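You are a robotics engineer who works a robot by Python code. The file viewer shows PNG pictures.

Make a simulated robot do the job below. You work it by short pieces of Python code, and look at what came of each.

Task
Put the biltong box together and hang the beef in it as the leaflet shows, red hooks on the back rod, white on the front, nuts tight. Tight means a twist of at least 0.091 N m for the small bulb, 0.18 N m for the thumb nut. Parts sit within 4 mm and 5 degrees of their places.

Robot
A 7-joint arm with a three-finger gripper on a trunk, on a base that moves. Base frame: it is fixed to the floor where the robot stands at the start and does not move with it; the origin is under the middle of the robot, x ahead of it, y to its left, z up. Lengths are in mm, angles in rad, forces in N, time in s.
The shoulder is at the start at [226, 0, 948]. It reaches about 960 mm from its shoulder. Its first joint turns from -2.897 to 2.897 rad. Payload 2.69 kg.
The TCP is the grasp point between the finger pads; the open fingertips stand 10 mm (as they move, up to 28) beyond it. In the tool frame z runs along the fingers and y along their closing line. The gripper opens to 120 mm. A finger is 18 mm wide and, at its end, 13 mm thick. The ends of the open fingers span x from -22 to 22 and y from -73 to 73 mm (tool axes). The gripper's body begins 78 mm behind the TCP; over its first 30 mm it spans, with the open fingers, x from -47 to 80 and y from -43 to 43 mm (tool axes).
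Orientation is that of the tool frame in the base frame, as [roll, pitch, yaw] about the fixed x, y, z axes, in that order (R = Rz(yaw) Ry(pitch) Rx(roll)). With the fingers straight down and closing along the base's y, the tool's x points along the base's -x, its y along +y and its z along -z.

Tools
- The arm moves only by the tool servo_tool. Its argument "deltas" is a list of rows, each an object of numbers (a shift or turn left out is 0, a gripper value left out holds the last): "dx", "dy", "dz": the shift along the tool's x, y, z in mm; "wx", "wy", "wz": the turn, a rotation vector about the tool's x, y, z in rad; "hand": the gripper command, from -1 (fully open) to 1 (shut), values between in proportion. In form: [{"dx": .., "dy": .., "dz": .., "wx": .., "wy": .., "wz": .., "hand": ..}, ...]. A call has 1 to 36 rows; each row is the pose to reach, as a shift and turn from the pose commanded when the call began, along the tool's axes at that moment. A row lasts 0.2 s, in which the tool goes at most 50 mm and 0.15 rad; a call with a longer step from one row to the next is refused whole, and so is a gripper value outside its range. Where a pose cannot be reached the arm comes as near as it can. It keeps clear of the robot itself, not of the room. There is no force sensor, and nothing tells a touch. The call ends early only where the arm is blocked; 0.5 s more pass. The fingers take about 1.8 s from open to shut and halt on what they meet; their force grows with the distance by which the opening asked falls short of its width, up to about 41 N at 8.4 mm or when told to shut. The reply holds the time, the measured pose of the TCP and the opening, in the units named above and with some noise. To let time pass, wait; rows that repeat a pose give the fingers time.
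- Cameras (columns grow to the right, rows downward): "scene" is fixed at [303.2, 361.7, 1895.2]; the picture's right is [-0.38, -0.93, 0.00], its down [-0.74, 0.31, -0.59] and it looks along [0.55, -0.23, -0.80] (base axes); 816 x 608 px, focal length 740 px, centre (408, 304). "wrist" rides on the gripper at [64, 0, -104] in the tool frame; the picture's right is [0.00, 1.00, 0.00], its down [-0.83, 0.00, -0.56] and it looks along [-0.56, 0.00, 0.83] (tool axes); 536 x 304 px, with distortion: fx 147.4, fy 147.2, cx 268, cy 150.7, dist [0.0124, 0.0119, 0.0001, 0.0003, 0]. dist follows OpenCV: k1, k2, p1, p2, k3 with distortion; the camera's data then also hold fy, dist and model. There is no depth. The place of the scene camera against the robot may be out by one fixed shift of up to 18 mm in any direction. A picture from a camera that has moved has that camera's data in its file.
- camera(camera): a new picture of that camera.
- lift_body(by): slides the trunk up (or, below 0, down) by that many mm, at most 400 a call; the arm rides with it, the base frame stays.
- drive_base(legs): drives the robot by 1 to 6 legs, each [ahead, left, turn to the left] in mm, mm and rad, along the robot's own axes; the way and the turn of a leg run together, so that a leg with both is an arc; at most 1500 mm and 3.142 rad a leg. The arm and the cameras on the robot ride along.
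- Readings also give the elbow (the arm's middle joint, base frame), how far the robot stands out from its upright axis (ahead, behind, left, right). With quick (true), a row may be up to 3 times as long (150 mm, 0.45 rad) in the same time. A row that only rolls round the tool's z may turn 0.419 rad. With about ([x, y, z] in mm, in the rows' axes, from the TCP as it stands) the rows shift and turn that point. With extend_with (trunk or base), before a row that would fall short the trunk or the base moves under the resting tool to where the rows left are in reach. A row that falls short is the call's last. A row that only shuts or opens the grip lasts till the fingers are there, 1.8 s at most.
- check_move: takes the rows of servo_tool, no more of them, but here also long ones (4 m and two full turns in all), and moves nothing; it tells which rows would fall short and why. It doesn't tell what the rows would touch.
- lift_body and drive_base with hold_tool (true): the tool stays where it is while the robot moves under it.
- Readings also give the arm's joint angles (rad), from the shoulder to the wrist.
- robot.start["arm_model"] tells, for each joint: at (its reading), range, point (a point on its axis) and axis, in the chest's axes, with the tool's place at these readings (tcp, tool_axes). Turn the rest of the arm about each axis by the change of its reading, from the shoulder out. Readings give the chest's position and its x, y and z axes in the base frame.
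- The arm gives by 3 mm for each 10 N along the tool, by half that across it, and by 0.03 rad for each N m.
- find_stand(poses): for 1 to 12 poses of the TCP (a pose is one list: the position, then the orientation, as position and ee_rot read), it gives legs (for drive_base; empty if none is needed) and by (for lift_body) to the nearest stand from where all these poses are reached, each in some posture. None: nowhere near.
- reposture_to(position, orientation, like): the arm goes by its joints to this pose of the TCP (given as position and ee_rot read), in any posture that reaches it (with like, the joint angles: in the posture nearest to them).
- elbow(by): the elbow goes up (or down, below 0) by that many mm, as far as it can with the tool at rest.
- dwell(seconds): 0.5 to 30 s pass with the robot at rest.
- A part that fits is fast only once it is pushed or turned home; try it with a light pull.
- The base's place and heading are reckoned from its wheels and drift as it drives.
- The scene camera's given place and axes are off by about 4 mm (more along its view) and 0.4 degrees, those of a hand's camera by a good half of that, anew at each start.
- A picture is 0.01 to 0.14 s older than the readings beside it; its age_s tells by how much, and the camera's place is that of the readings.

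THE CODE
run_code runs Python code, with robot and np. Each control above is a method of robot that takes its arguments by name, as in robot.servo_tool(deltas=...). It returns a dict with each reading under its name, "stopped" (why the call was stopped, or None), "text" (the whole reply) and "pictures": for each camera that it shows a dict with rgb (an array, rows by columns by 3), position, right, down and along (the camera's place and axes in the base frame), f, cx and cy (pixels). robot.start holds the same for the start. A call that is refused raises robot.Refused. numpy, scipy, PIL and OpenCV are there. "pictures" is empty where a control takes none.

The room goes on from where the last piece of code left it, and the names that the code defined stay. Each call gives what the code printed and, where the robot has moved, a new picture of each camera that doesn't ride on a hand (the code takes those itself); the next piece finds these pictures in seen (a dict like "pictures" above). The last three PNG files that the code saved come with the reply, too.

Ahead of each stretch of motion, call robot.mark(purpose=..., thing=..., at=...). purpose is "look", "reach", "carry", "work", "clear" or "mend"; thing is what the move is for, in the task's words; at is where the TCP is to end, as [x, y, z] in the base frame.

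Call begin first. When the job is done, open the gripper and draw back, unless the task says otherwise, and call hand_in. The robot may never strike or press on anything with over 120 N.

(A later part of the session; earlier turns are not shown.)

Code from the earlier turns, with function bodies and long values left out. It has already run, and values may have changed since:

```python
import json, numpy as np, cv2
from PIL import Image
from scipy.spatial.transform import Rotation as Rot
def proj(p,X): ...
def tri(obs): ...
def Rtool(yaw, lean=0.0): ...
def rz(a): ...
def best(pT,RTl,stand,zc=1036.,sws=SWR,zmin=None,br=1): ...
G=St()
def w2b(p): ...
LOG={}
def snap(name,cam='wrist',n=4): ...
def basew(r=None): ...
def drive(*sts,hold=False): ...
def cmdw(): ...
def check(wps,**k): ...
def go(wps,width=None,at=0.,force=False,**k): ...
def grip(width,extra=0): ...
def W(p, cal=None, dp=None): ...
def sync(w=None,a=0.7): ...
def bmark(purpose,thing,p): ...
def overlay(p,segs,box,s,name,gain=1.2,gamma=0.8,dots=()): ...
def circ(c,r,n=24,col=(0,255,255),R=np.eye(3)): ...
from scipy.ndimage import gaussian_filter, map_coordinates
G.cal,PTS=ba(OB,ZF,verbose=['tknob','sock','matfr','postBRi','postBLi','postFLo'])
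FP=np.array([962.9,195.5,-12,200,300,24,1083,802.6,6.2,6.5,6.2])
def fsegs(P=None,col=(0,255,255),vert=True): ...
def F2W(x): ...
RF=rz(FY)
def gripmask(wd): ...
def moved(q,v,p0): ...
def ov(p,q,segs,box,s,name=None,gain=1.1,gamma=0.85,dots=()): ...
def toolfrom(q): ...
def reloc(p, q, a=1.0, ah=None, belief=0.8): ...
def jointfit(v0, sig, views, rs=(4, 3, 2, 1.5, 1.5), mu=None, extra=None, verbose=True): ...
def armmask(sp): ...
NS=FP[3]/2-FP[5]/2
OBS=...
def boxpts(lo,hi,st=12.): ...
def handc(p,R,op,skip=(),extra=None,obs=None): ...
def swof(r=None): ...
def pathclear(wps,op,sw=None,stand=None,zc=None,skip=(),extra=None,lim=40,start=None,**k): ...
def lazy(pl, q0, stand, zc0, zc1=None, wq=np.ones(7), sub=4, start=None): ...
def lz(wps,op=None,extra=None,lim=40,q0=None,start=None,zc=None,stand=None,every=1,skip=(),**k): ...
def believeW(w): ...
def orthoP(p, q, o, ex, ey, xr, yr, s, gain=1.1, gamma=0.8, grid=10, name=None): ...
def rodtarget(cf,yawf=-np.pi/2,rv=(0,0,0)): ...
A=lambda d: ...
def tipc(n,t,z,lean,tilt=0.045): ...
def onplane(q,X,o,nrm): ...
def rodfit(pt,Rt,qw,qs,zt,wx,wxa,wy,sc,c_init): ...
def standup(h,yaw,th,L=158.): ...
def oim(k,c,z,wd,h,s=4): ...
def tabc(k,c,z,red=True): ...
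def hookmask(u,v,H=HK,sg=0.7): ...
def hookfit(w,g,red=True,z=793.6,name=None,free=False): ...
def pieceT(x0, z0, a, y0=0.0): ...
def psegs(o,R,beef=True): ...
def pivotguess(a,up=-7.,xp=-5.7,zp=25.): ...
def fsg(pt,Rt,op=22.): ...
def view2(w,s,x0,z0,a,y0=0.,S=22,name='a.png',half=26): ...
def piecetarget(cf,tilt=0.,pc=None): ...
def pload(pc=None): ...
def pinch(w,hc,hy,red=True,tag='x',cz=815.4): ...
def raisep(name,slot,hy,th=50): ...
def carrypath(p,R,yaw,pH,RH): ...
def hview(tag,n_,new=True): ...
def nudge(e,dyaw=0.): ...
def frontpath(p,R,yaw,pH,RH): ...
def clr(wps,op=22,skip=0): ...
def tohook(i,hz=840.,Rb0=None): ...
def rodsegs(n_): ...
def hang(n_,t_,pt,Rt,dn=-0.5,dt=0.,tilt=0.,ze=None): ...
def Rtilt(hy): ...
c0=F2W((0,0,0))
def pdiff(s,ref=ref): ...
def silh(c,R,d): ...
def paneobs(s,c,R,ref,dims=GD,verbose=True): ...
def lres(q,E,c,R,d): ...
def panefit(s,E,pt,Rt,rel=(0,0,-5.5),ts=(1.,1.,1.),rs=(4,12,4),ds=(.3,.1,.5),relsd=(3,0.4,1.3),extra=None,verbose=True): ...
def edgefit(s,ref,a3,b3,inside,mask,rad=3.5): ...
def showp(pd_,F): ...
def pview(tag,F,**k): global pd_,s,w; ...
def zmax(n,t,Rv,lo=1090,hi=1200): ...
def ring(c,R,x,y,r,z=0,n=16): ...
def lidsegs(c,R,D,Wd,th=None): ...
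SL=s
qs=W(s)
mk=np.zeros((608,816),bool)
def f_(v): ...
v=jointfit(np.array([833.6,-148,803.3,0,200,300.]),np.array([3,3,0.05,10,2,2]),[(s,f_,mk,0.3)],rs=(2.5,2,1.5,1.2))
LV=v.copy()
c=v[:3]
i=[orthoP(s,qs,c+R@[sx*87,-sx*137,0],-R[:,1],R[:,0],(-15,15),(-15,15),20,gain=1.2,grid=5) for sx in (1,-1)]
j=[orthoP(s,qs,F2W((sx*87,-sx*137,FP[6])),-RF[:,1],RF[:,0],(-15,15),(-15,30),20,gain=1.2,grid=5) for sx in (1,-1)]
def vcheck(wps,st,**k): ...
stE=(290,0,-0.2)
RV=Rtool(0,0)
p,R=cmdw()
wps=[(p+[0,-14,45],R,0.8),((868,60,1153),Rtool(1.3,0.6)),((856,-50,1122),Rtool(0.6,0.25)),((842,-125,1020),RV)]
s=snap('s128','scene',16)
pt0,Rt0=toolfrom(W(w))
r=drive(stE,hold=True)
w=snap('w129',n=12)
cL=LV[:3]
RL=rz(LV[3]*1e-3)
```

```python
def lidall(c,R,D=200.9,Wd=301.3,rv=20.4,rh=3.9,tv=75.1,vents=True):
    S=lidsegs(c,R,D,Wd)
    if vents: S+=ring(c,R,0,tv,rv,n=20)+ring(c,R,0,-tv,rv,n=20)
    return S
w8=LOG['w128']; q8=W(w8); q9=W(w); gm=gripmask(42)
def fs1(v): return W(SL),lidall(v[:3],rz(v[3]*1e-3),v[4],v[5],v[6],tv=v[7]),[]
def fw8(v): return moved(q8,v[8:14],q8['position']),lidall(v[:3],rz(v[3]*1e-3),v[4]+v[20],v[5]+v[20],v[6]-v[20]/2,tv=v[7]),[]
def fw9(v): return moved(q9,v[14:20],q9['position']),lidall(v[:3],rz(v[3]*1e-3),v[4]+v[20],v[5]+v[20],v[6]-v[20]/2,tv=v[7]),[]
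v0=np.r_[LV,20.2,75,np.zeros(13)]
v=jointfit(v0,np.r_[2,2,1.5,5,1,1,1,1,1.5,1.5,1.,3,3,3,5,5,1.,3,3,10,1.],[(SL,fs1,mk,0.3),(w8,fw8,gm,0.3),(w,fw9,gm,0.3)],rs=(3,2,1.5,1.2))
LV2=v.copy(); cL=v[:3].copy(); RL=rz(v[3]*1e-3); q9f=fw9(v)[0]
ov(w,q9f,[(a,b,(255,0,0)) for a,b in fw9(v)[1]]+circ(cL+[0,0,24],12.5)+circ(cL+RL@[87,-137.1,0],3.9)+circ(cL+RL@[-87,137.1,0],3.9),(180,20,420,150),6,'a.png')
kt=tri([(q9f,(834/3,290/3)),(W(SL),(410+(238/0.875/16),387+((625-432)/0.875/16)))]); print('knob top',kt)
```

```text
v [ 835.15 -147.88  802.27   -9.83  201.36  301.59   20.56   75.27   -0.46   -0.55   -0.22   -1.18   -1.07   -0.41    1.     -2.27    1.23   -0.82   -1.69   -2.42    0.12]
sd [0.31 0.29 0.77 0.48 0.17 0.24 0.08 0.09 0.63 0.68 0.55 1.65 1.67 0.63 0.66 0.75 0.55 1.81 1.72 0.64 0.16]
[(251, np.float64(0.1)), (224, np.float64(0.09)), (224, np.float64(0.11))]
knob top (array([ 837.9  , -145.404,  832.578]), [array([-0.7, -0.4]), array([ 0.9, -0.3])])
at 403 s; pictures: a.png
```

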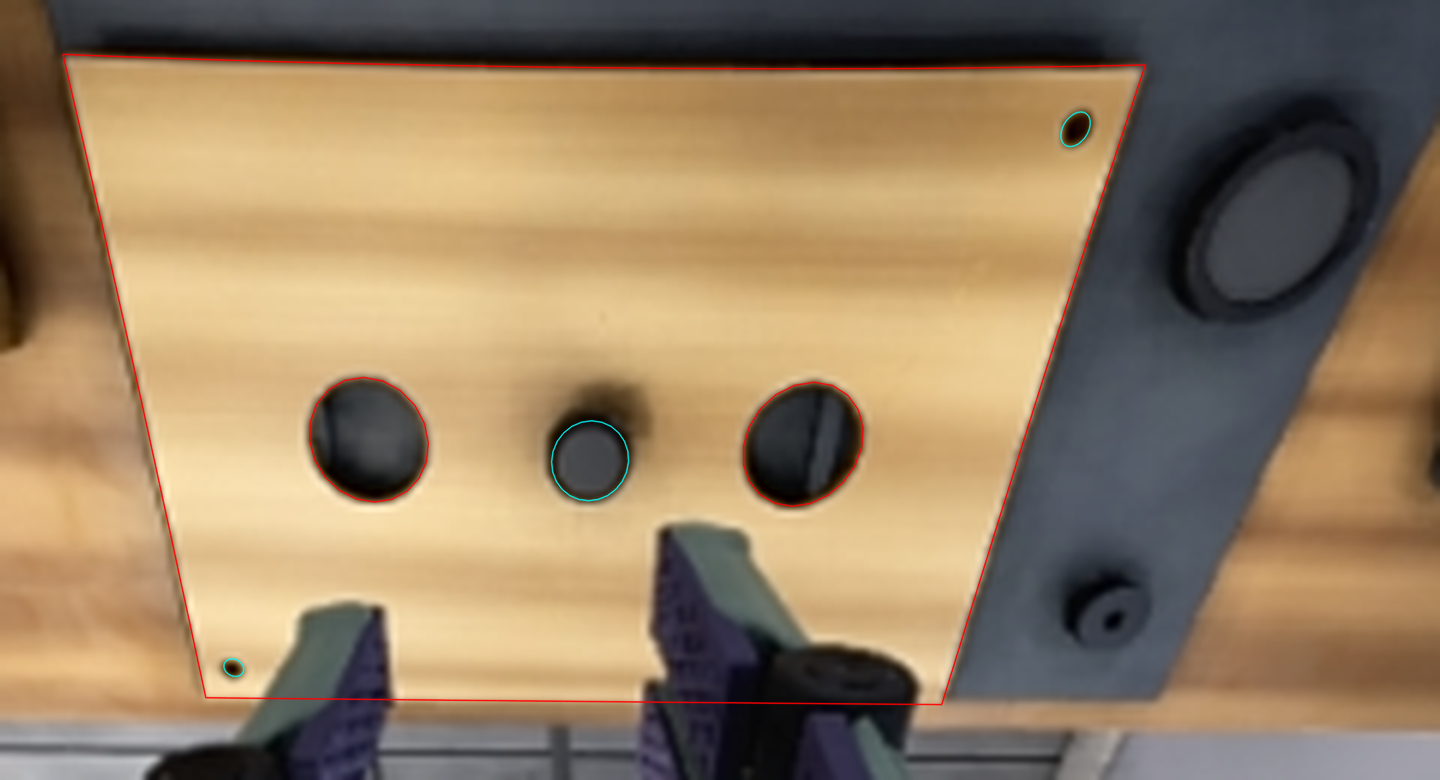

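```python
reloc(w,q9f,0.8,0.7)
cL[2]=802.8; RLd=Rtool(-0.010,0); pk=np.array([835.0,-147.6,836.5])
r=go([(pk+[0,1,45],RLd),(pk,RLd,0.4)],v=32,blend=14)
w=snap('w130',n=12); sync(w,0.5)
def lidw(w,c,R,sig=(3,3,3,6,6,8),wd=42,dims=LV2[4:8],rs=(4,3,2,1.5)):
    q=W(w); f=lambda v:(q,lidall(c+v[:3],Rot.from_rotvec(v[3:6]*1e-3).as_matrix()@R,dims[0]-0.3,dims[1]-0.4,dims[2],tv=dims[3]-0.1),[])
    v=jointfit(np.zeros(6),sig,[(w,f,gripmask(wd),0.3)],rs=rs); c2=c+v[:3]; R2=Rot.from_rotvec(v[3:6]*1e-3).as_matrix()@R
    pt,Rt=toolfrom(q); print('lid in tool',(Rt.T@(c2-pt)).round(2),(Rot.from_matrix(Rt.T@R2@np.diag([1.,-1,-1])).as_rotvec()*1e3).round(1))
    ov(w,q,[(a,b,(255,0,0)) for a,b in f(v)[1]]+circ(c2+R2[:,2]*24,12.5)+circ(c2+R2@[87,-137.1,0],3.9)+circ(c2+R2@[-87,137.1,0],3.9),(0,0,536,220),3,'a.png')
    return Rt.T@(c2-pt),Rt.T@R2
o_,R_=lidw(w,cL,RL)
```

```text
drv [-7.196 -2.404  4.812]
   fit-cmd [ 0.1 -0.7  0.4] [-0.001 -0.002 -0.001]
t=405.4 stop=None TCP(w)=[ 836.2 -147.   834.6] zax=[ 0.002 -0.003 -1.   ] yaw=-0.006 grip=42.0 q=[ 1.272  1.637 -1.494  2.347 -1.473  1.578  0.881] elbow(w)=[ 576. -403. 1065.] chestz=1038 base=[276.4, 92.5, 0.092]
   meas-cmd [ 1.2  0.6 -1.9] [-0.003 -0.002  0.004]
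   read-cmd [ 1.2  0.6 -1.9]  cam-cmd [-0.1  2.1 -2.4] [-0.001 -0.002  0.004]
v [ 0.29  2.3  -0.91  4.3   2.5   0.5 ]
sd [0.08 0.12 0.03 0.79 0.64 0.65]
[(185, np.float64(0.12))]
lid in tool [ 0.53  0.   32.2 ] [ 5.7 -4.2  3.5]
at 405 s; pictures: scene, a.png
```

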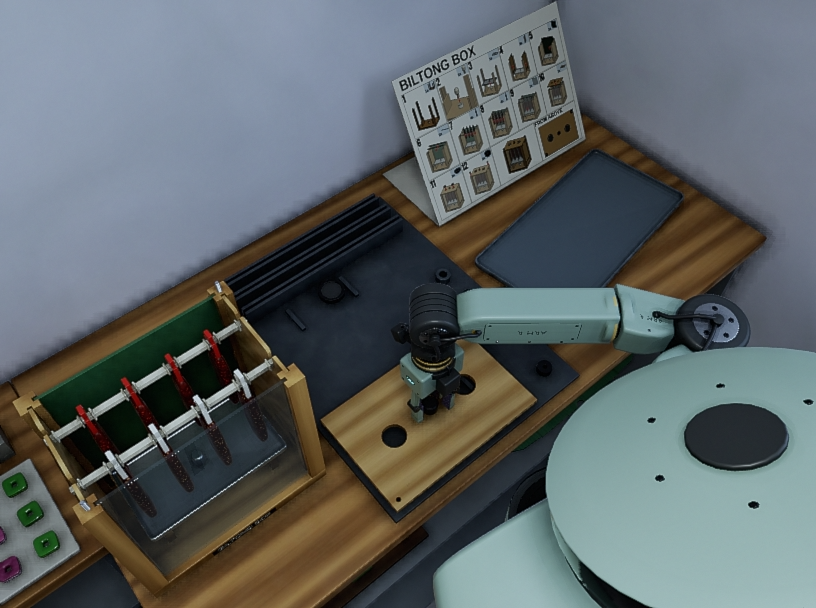

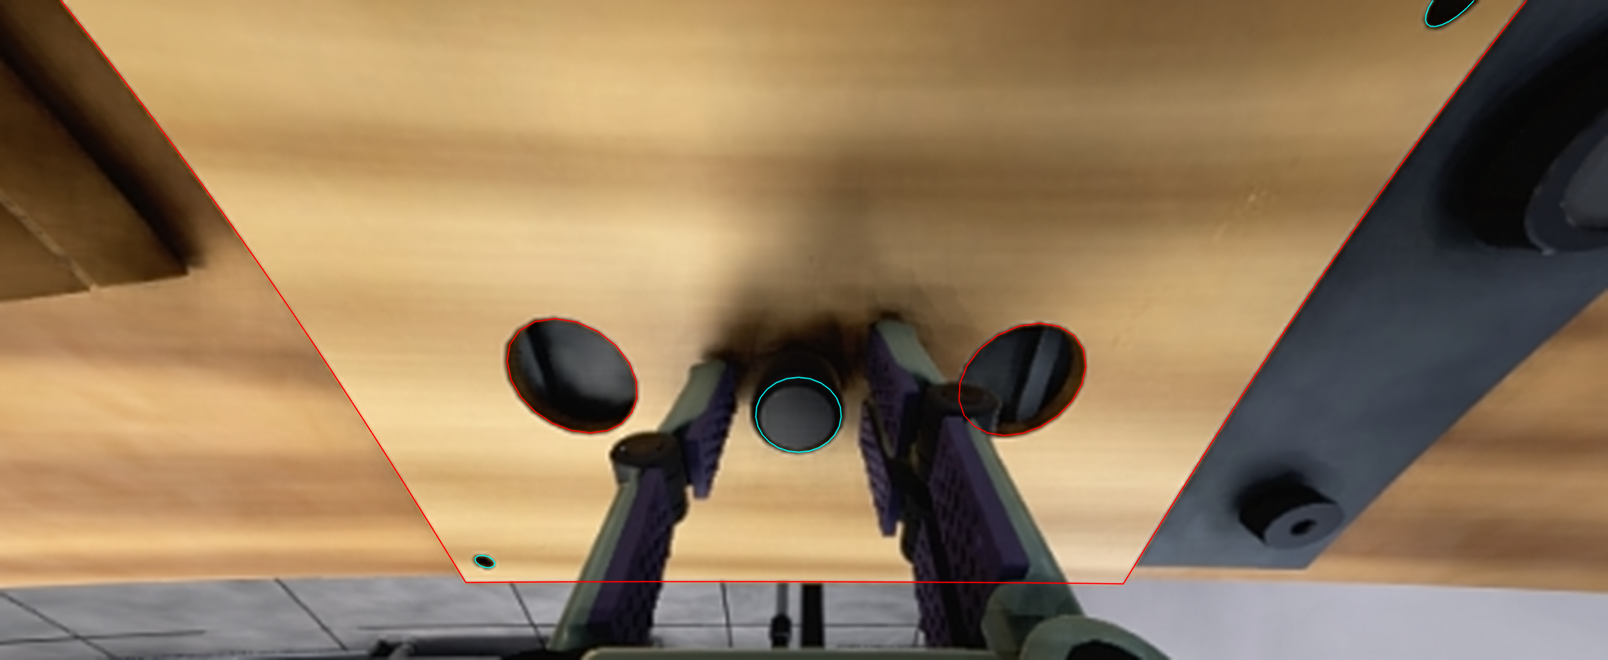

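```python
r=grip(0)
w=snap('w131',n=12); sync(w,0.3); pt,Rt=toolfrom(W(w)); o_,R_=lidw(w,pt+Rt@o_,Rt@R_,wd=24)
p,R=cmdw(); LP=o_+boxpts((-100,-150,-10),(100,150,0),20)@R_.T
RLt=RF@R_.T; pH=F2W((0,0,1126))-RLt@o_; print(pH, RLt[:,2])
wps=[(p+[0,0,30],R,0.5),((842,-150,1090),R),((850,-140,1166),RLt),((940,130,1166),RLt),(pH+[-3,-12,5],RLt,0.7),(pH,RLt,0.4)]
O=lz(wps,24,LP,every=2,lim=50,blend=24); print(check(wps,blend=24))
```

```text
t=406.9 stop=None TCP(w)=[ 836.8 -144.8  838.6] zax=[ 0.003 -0.001 -1.   ] yaw=-0.008 grip=27.2 q=[ 1.272  1.639 -1.489  2.347 -1.468  1.58   0.883] elbow(w)=[ 577. -398. 1066.] chestz=1038 base=[276.4, 92.5, 0.092]
   read-cmd [1.5 2.1 3.2]  cam-cmd [-0.6  0.1  2.9] [-0.001 -0.003  0.001]
v [ 0.15 -0.74 -2.39 -1.69  1.05  1.17]
sd [0.08 0.11 0.04 0.76 0.66 0.63]
[(192, np.float64(0.13))]
lid in tool [ 0.68  0.74 34.59] [ 4.  -5.3  2.3]
[ 962.171  195.46  1160.585] [ 0.005 -0.004 -1.   ]
u0.17 [ 835. -147.  841.] sw88 el[ 575. -397. 1069.] m0.23 q7=0.9  || frame:43load
u1.09 [ 836. -147.  886.] sw88 el[ 574. -395. 1090.] m0.25 q7=0.9  || frame:43load
u1.44 [ 838. -148.  965.] sw88 el[ 576. -387. 1129.] m0.28 q7=0.8  || frame:44load
u1.79 [ 841. -149. 1044.] sw88 el[ 580. -373. 1167.] m0.17 q7=0.8  || frame:45load
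u2.43 [ 845. -146. 1123.] sw87 el[ 590. -352. 1207.] m0.06 q7=0.8  || frame:42load
u3.15 [ 863. -100. 1166.] sw82 el[ 621. -318. 1244.] m0.04 q7=0.8  || frame:36load
u3.43 [ 888.  -25. 1166.] sw74 el[ 664. -275. 1267.] m-0.05 q7=0.9  || frame:36load
u3.70 [ 913.   50. 1166.] sw69 el[ 705. -221. 1283.] m-0.12 q7=1.0  || frame:36load stud1:33load
u3.98 [ 938.  125. 1166.] sw66 el[ 744. -157. 1286.] m-0.14 q7=1.1  || frame:36load stud1:15load
u4.92 [ 957.  179. 1165.] sw66 el[ 767. -105. 1281.] m-0.13 q7=1.1  || frame:35load stud1:14load stud2:12load
u6.00 [ 962.  195. 1161.] sw66 el[ 774.  -89. 1277.] m-0.12 q7=1.1  || frame:31load stud1:9load stud2:9load
(21, 'every row is in reach')
at 407 s; pictures: scene, a.png
```

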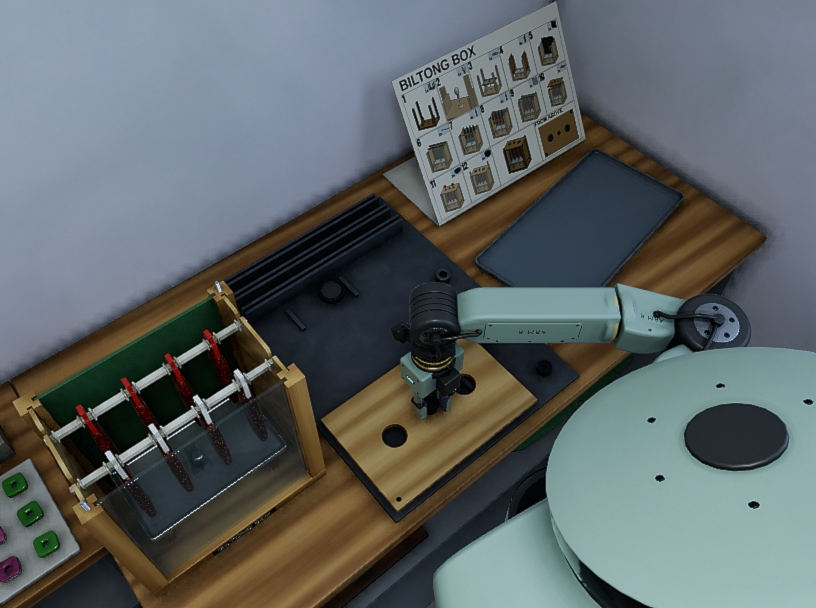

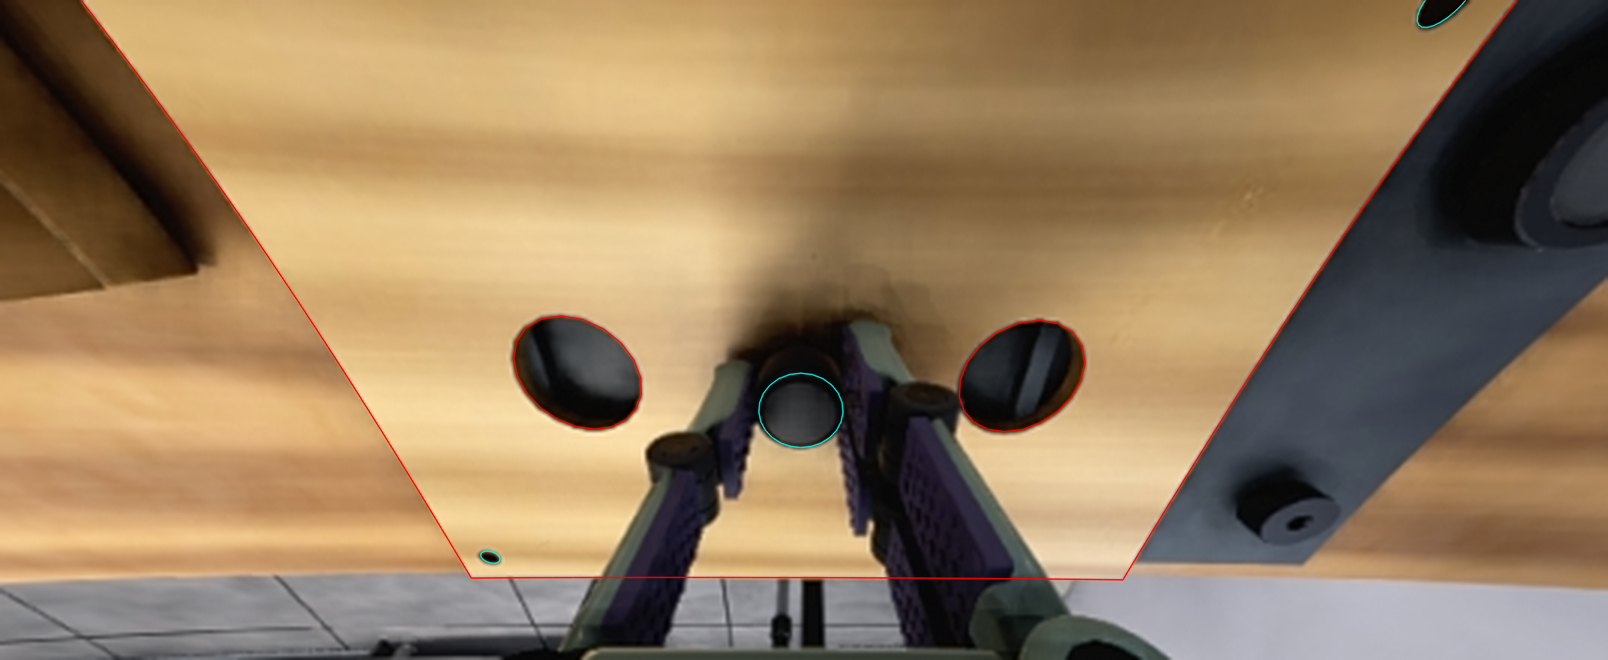

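```python
bmark('carry','lid',F2W((0,0,1129)))
pH=F2W((0,0,1124.5))-RLt@o_
wps=[(p+[0,0,30],R,0.5),((842,-150,1090),R),((850,-140,1167),RLt),((940,130,1167),RLt),(pH+[-3,-12,6],RLt,0.7),(pH,RLt,0.4)]
r=go(wps,blend=24)
w=snap('w132',n=12); s=snap('s132','scene',20); sync(w,0.5); pt,Rt=toolfrom(W(w)); o_,R_=lidw(w,pt+Rt@o_,Rt@R_,wd=26)
c,R=pt+Rt@o_,Rt@R_; print(RF.T@(c-c0))
ov(s,W(s),[(a,b,(255,0,0)) for a,b in lidall(c,R)]+fsegs(vert=False),(0,230,330,560),3.6,'b.png',1.2)
```

```text
t=411.4 stop=None TCP(w)=[ 964.2  197.5 1158.4] zax=[ 0.001 -0.    -1.   ] yaw=-0.014 grip=27.2 q=[ 0.063  2.161 -1.328  1.237 -1.052  1.95   1.162] elbow(w)=[ 800.  -89. 1243.] chestz=1038 base=[276.4, 92.5, 0.092]
   meas-cmd [ 2.   2.  -0.7] [ 0.004  0.004 -0.003]
   read-cmd [ 2.   2.  -0.7]  cam-cmd [ 0.5  0.6 -1. ] [ 0.005  0.003 -0.004]
v [-0.3   0.09 -0.01 -0.52  0.4   0.36]
sd [0.09 0.12 0.03 0.79 0.67 0.64]
[(193, np.float64(0.14))]
lid in tool [ 0.38  0.65 34.6 ] [ 3.5 -5.7  2. ]
[   0.077    0.827 1123.468]
at 411 s; pictures: scene, a.png, b.png
```

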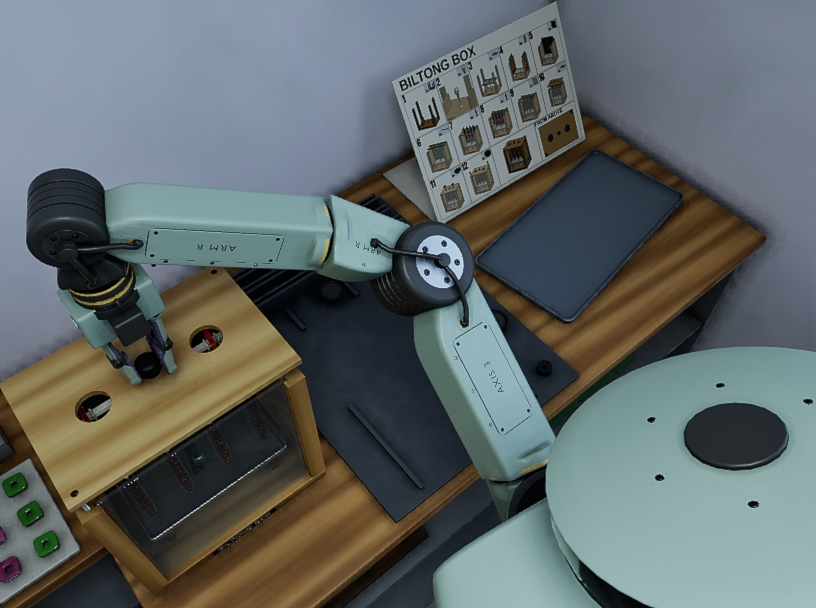

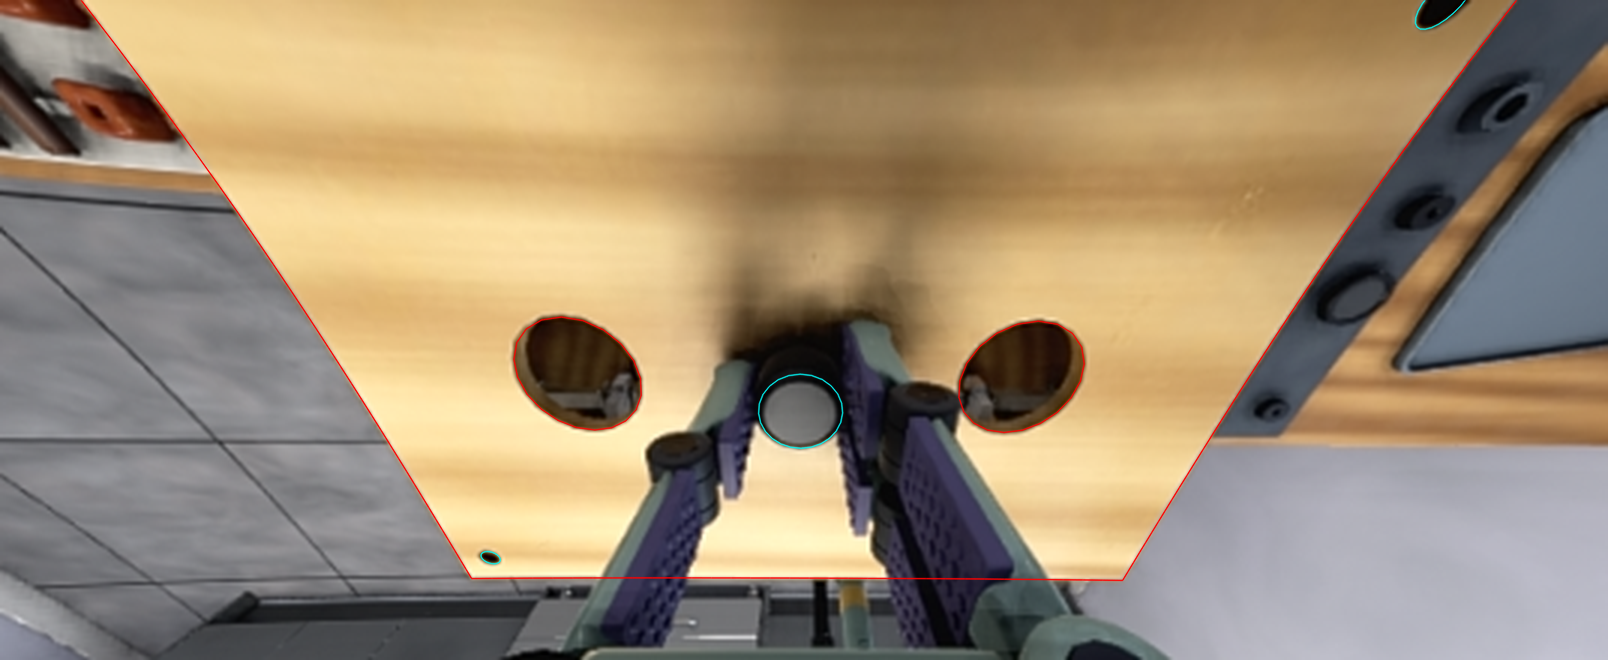

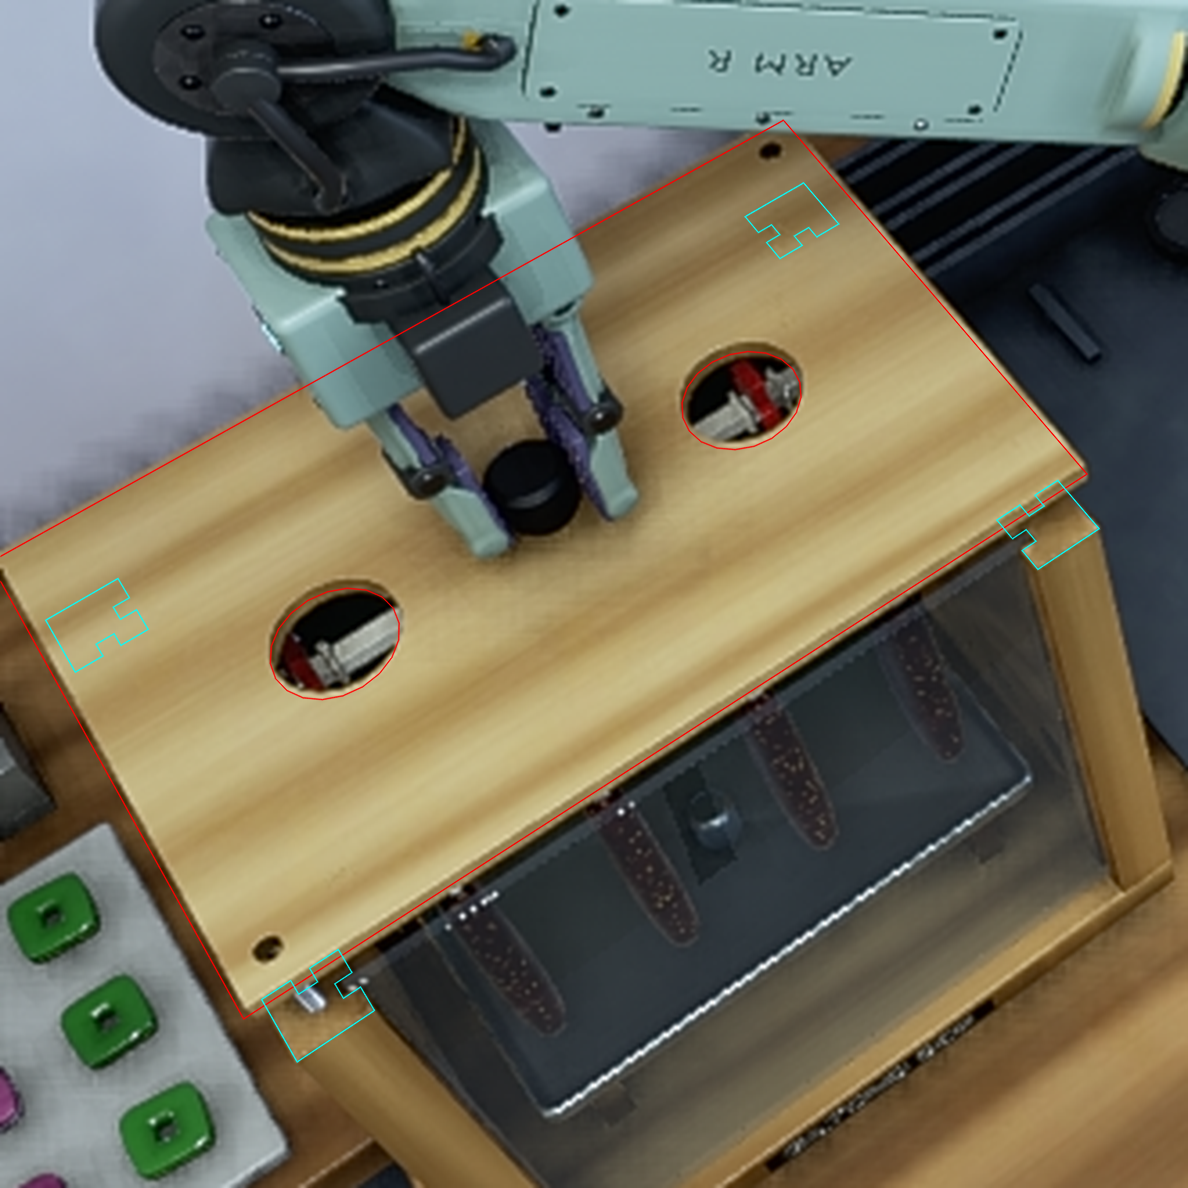

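```python
def hcent(p,q,c,R,x,y):
    g=np.arange(-7,7.01,0.25); U,V=np.meshgrid(g,g); X=c+(x+U)[...,None]*R[:,0]+(y+V)[...,None]*R[:,1]; uv=proj(q,X.reshape(-1,3))-0.5
    a=map_coordinates(p['rgb'][...,0],[uv[:,1],uv[:,0]],order=3).reshape(U.shape); bg=np.median(a[np.hypot(U,V)>6]); e=np.clip((0.8*bg-a)/(0.4*bg),0,1)*(np.hypot(U,V)<7)
    return np.array([x+(e*U).sum()/e.sum(),y+(e*V).sum()/e.sum()]),np.sqrt(e.sum()*0.0625/np.pi)
# dims as this camera sees them, lid on the mat at z=803
def f0(v): return W(SL),lidall(np.r_[v[:2],803.],rz(v[2]*1e-3),v[3],v[4],v[5],tv=v[6]),[]
vd=jointfit([835,-147.6,-9.8,201,301.4,20.5,75.1],[3,3,5,1,1,1,1],[(SL,f0,mk,0.3)],rs=(2,1.5,1.2))
H0=[hcent(SL,W(SL),np.r_[vd[:2],803.],rz(vd[2]*1e-3),sx*87,-sx*137) for sx in (1,-1)]; print(H0)
def lids(s,c,R,sig=(4,4,1.2,4,4,6),mask=None):
    q=W(s); pose=lambda v:(c+v[:3],Rot.from_rotvec(v[3:6]*1e-3).as_matrix()@R)
    f=lambda v:(q,lidall(*pose(v),vd[3],vd[4],vd[5],tv=vd[6]),[])
    v=jointfit(np.zeros(6),sig,[(s,f,armmask(s) if mask is None else mask,0.3)],rs=(4,3,2,1.5,1.2)); c2,R2=pose(v)
    H=[hcent(s,q,c2,R2,sx*87,-sx*137) for sx in (1,-1)]
    print('lid (frame)',(RF.T@(c2-c0)).round(2),'rot',(Rot.from_matrix(R2@RF.T).as_rotvec()*1e3).round(1))
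    for (h,r_),sx in zip(H,(1,-1)): print('  hole',h.round(2),round(r_,2),'-> frame',(RF.T@(c2+R2@np.r_[h,0]-c0)-[sx*NS,-sx*137.1,0]).round(2))
    return c2,R2
c2,R2=lids(s,c,R); c3,R3=lids(s,c,R,sig=(4,4,5,6,6,6))
def qlid(w,c2,R2):
    q=W(w); pt,Rt=toolfrom(q); Rt2=R2@R_.T; pt2=c2-Rt2@o_; Rd=Rt2@Rt.T; q2=dict(q); q2['position']=pt2+Rd@(q['position']-pt)
    for k in ('right','down','along'): q2[k]=Rd@q[k]
    return q2,pt2,Rt2
q2,pt2,Rt2=qlid(w,c2,R2)
i=[ov(w,q2,sg,bx,13,None,2.2,0.7) for sg in ([],rodsegs(-40)) for bx in ((165,100,220,150),(315,100,370,150))]
Image.fromarray(np.vstack([np.hstack(i[:2]),np.hstack(i[2:])])).save('a.png')
```

```text
v [ 834.93 -147.62   -9.39  200.96  301.54   20.5    75.22]
sd [0.05 0.05 0.48 0.1  0.1  0.08 0.1 ]
[(243, np.float64(0.09))]
[(array([  87.235, -137.319]), np.float32(4.018961)), (array([-86.801, 137.008]), np.float32(3.9469717))]
v [-2.64 -1.68 -0.16 -4.6   6.7  -0.96]
sd [0.15 0.04 0.18 1.36 2.09 0.61]
[(194, np.float64(0.1))]
lid (frame) [  -2.54   -0.88 1123.31] rot [ 0.2 10.2 -4.8]
  hole [  91.82 -137.47] 2.9 -> frame [   1.74   -1.69 1122.37]
  hole [-82.82 137.5 ] 3.45 -> frame [   2.17   -0.09 1124.16]
v [ -1.53  -1.79   1.24  -6.78 -25.61  -3.23]
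sd [0.14 0.04 0.18 1.58 1.64 0.69]
[(204, np.float64(0.14))]
lid (frame) [  -1.44   -0.98 1124.71] rot [ -1.9 -22.1  -7. ]
  hole [  88.9  -136.19] 3.93 -> frame [  -0.38   -0.69 1126.89]
  hole [-83.04 137.58] 3.63 -> frame [   3.38    0.07 1122.66]
at 411 s; pictures: a.png
```

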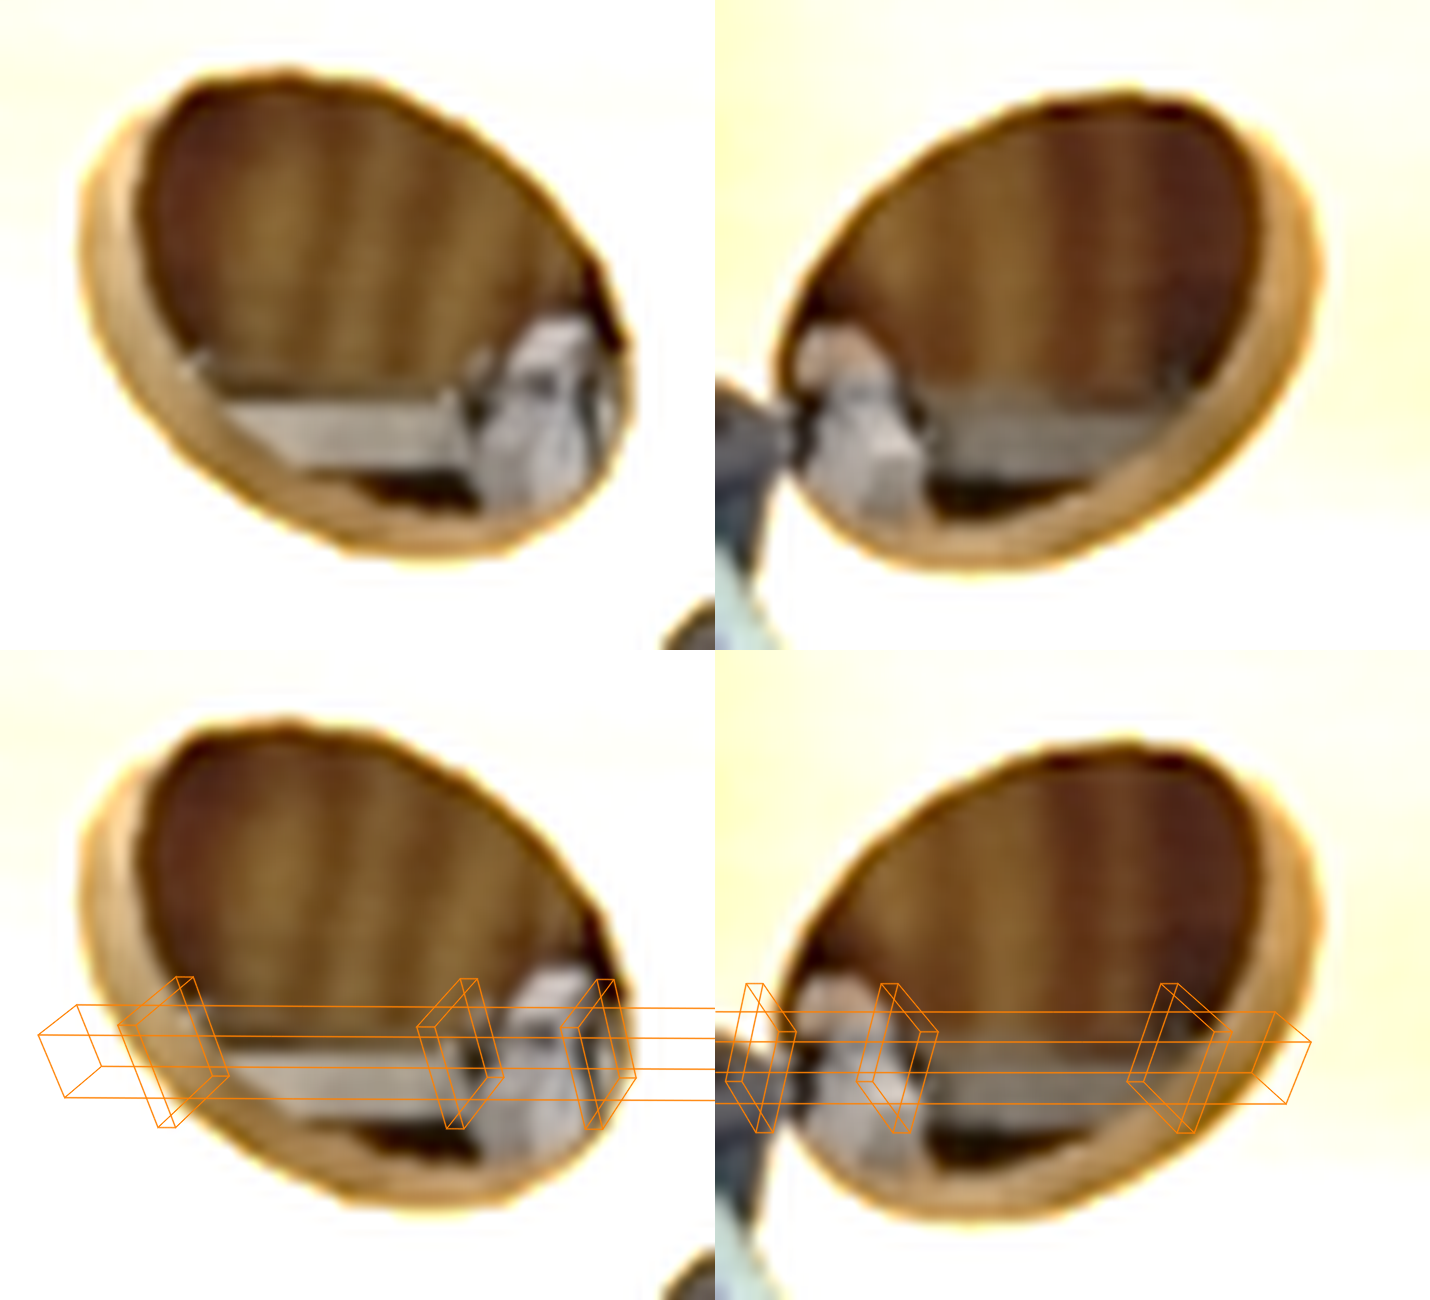

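```python
def lids(s,c,R,sig=(4,4,1.2,4,4,6),mask=None,rs=(1.5,1.2,1.0)):
    q=W(s); mask=armmask(s) if mask is None else mask
    for it in range(2):
        d=np.mean([hcent(s,q,c,R,sx*87,-sx*137)[0] for sx in (1,-1)],0)-[0.2,-0.15]; c=c+R@np.r_[d,0]
    pose=lambda v:(c+v[:3],Rot.from_rotvec(v[3:6]*1e-3).as_matrix()@R)
    f=lambda v:(q,lidall(*pose(v),vd[3],vd[4],vd[5],tv=vd[6]),[])
    v=jointfit(np.zeros(6),sig,[(s,f,mask,0.3)],rs=rs); c2,R2=pose(v)
    H=[hcent(s,q,c2,R2,sx*87,-sx*137) for sx in (1,-1)]
    print('lid (frame)',(RF.T@(c2-c0)).round(2),'rot',(Rot.from_matrix(R2@RF.T).as_rotvec()*1e3).round(1))
    for (h,r_),sx in zip(H,(1,-1)): print('  hole',h.round(2),round(r_,2),'-> frame',(RF.T@(c2+R2@np.r_[h,0]-c0)-[sx*NS,-sx*137.1,0]).round(2))
    ov(s,q,[(a,b,(255,0,0)) for a,b in f(v)[1]],(0,250,320,530),4.5,'b.png',1.2)
    return c2,R2
c3,R3=lids(s,c,R,sig=(4,4,5,6,6,6)); c2,R2=lids(s,c,R)
q2,pt2,Rt2=qlid(w,c2,R2)
i=[ov(w,q2,sg,bx,13,None,2.2,0.7) for sg in (rodsegs(-40),) for bx in ((165,100,220,150),(315,100,370,150))]
Image.fromarray(np.hstack(i)).save('a.png')
```

```text
v [-0.12 -0.18  0.06 -6.62  2.04 -1.73]
sd [0.11 0.03 0.14 1.1  1.1  0.51]
[(229, np.float64(0.11))]
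lid (frame) [   2.85   -0.91 1123.51] rot [-1.8  5.6 -5.6]
  hole [  87.41 -137.28] 3.98 -> frame [   2.63   -1.58 1123.29]
  hole [-87.04 137.63] 4.01 -> frame [   3.44    0.1  1123.73]
v [-0.12 -0.19  0.06 -6.31  2.05 -1.62]
sd [0.11 0.03 0.14 1.08 1.08 0.51]
[(229, np.float64(0.11))]
lid (frame) [   2.84   -0.92 1123.51] rot [-1.5  5.6 -5.5]
  hole [  87.44 -137.3 ] 3.98 -> frame [   2.66   -1.59 1123.25]
  hole [-87.05 137.64] 4.01 -> frame [   3.42    0.09 1123.77]
at 411 s; pictures: b.png, a.png
```

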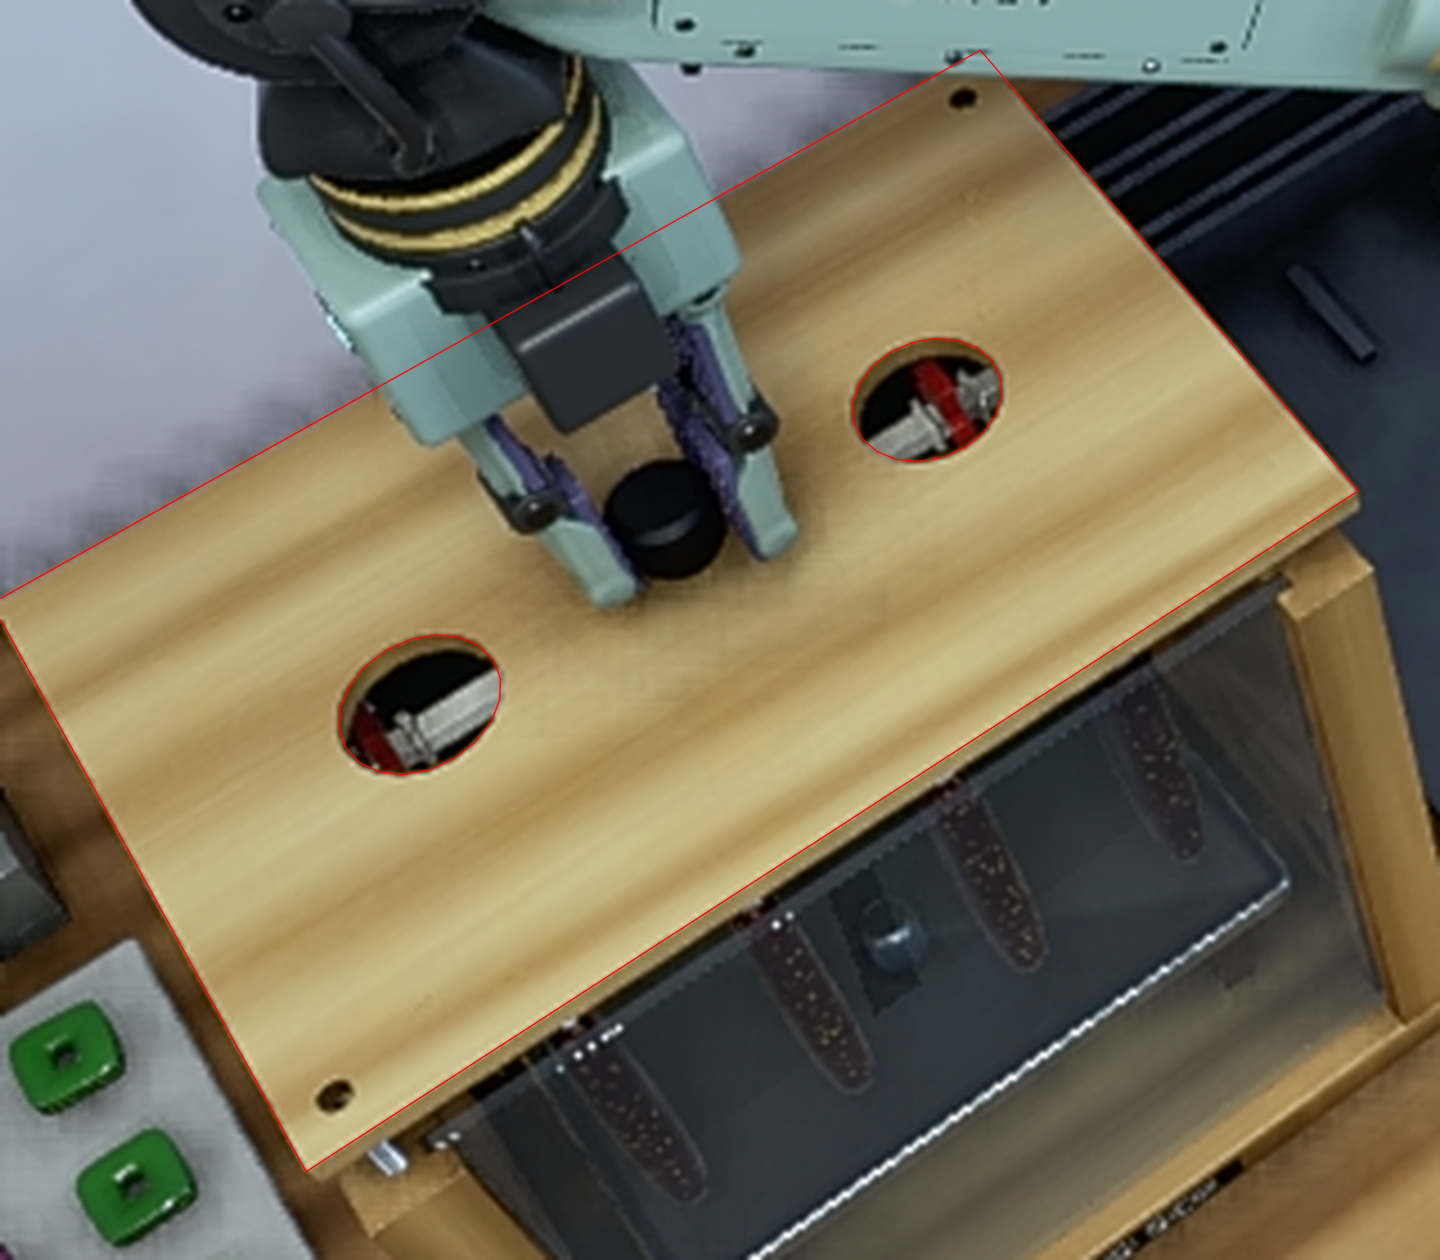

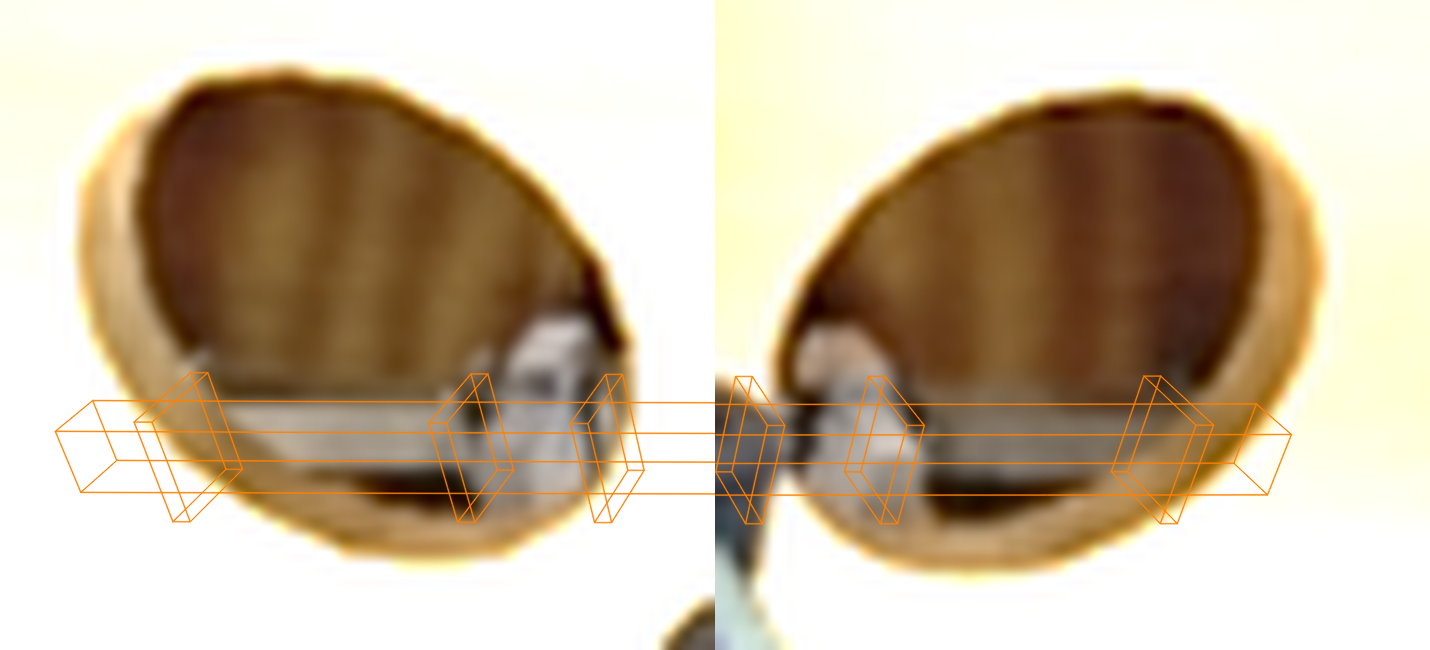

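```python
cb=F2W((2.0,-0.7,1124.6)); Rb=RF@Rot.from_rotvec((0.001,0.004,-0.005)).as_matrix()
def lidbelieve(cb,Rb):
    Rt2=Rb@R_.T; G.cmd=(w2b(cb-Rt2@o_),G.Rw.T@Rt2)
def lidt(cf,rv=(0,0,0)):
    Rt2=RF@Rot.from_rotvec(rv).as_matrix()@R_.T; return F2W(cf)-Rt2@o_,Rt2
lidbelieve(cb,Rb)
r=go([lidt((0,0,1121.5)),lidt((0,0,1118.3))+(0.6,)],v=3,w=0.01,blend=0)
def lview(tag):
    global s,w
    w=snap('w'+tag,n=12); s=snap('s'+tag,'scene',20); pt,Rt=toolfrom(W(w)); print('cam-cmd',(pt-cmdw()[0]).round(1),(Rot.from_matrix(Rt@cmdw()[1].T).as_rotvec()*1e3).round(1))
    c,R=pt+Rt@o_,Rt@R_; print('kin',(RF.T@(c-c0)).round(2)); c2,R2=lids(s,c+[2,-1.5,0],R); q2,pt2,Rt2=qlid(w,c2,R2)
    i=[ov(w,q2,rodsegs(-40),bx,13,None,2.2,0.7) for bx in ((165,100,220,150),(315,100,370,150))]
    j=[orthoP(s,W(s),c2+R2@[sx*87,-sx*137,0],-RF[:,1],RF[:,0],(-20,19.75),(-25,10),18,gain=1.2,grid=5)[:,:715] for sx in (-1,1)]
    Image.fromarray(np.vstack([np.hstack(i),np.hstack(j)])).save('a.png'); return c2,R2
c2,R2=lview('133')
```

```text
t=412.8 stop=None TCP(w)=[ 962.   195.1 1153.6] zax=[ 0.008 -0.005 -1.   ] yaw=-0.006 grip=27.2 q=[ 0.075  2.155 -1.326  1.272 -1.056  1.936  1.168] elbow(w)=[ 803.  -96. 1243.] chestz=1038 base=[276.4, 92.5, 0.092]
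   meas-cmd [-0.4 -0.3  0.7] [-0.001 -0.002  0.005]
cam-cmd [-2.5  0.9  0.5] [-1.4 -2.2  5.9]
kin [  -2.41    0.85 1118.8 ]
v [ 1.34 -0.17 -1.78 -5.04 -1.46 -1.76]
sd [0.1  0.03 0.13 0.98 0.66 0.48]
[(238, np.float64(0.1))]
lid (frame) [   0.8    -0.61 1117.03] rot [-6.4 -3.7  4.2]
  hole [  87.26 -137.59] 4.18 -> frame [   1.77   -0.72 1118.23]
  hole [-87.15 137.62] 4.04 -> frame [  -0.06   -0.46 1115.82]
at 413 s; pictures: scene, b.png, a.png
```

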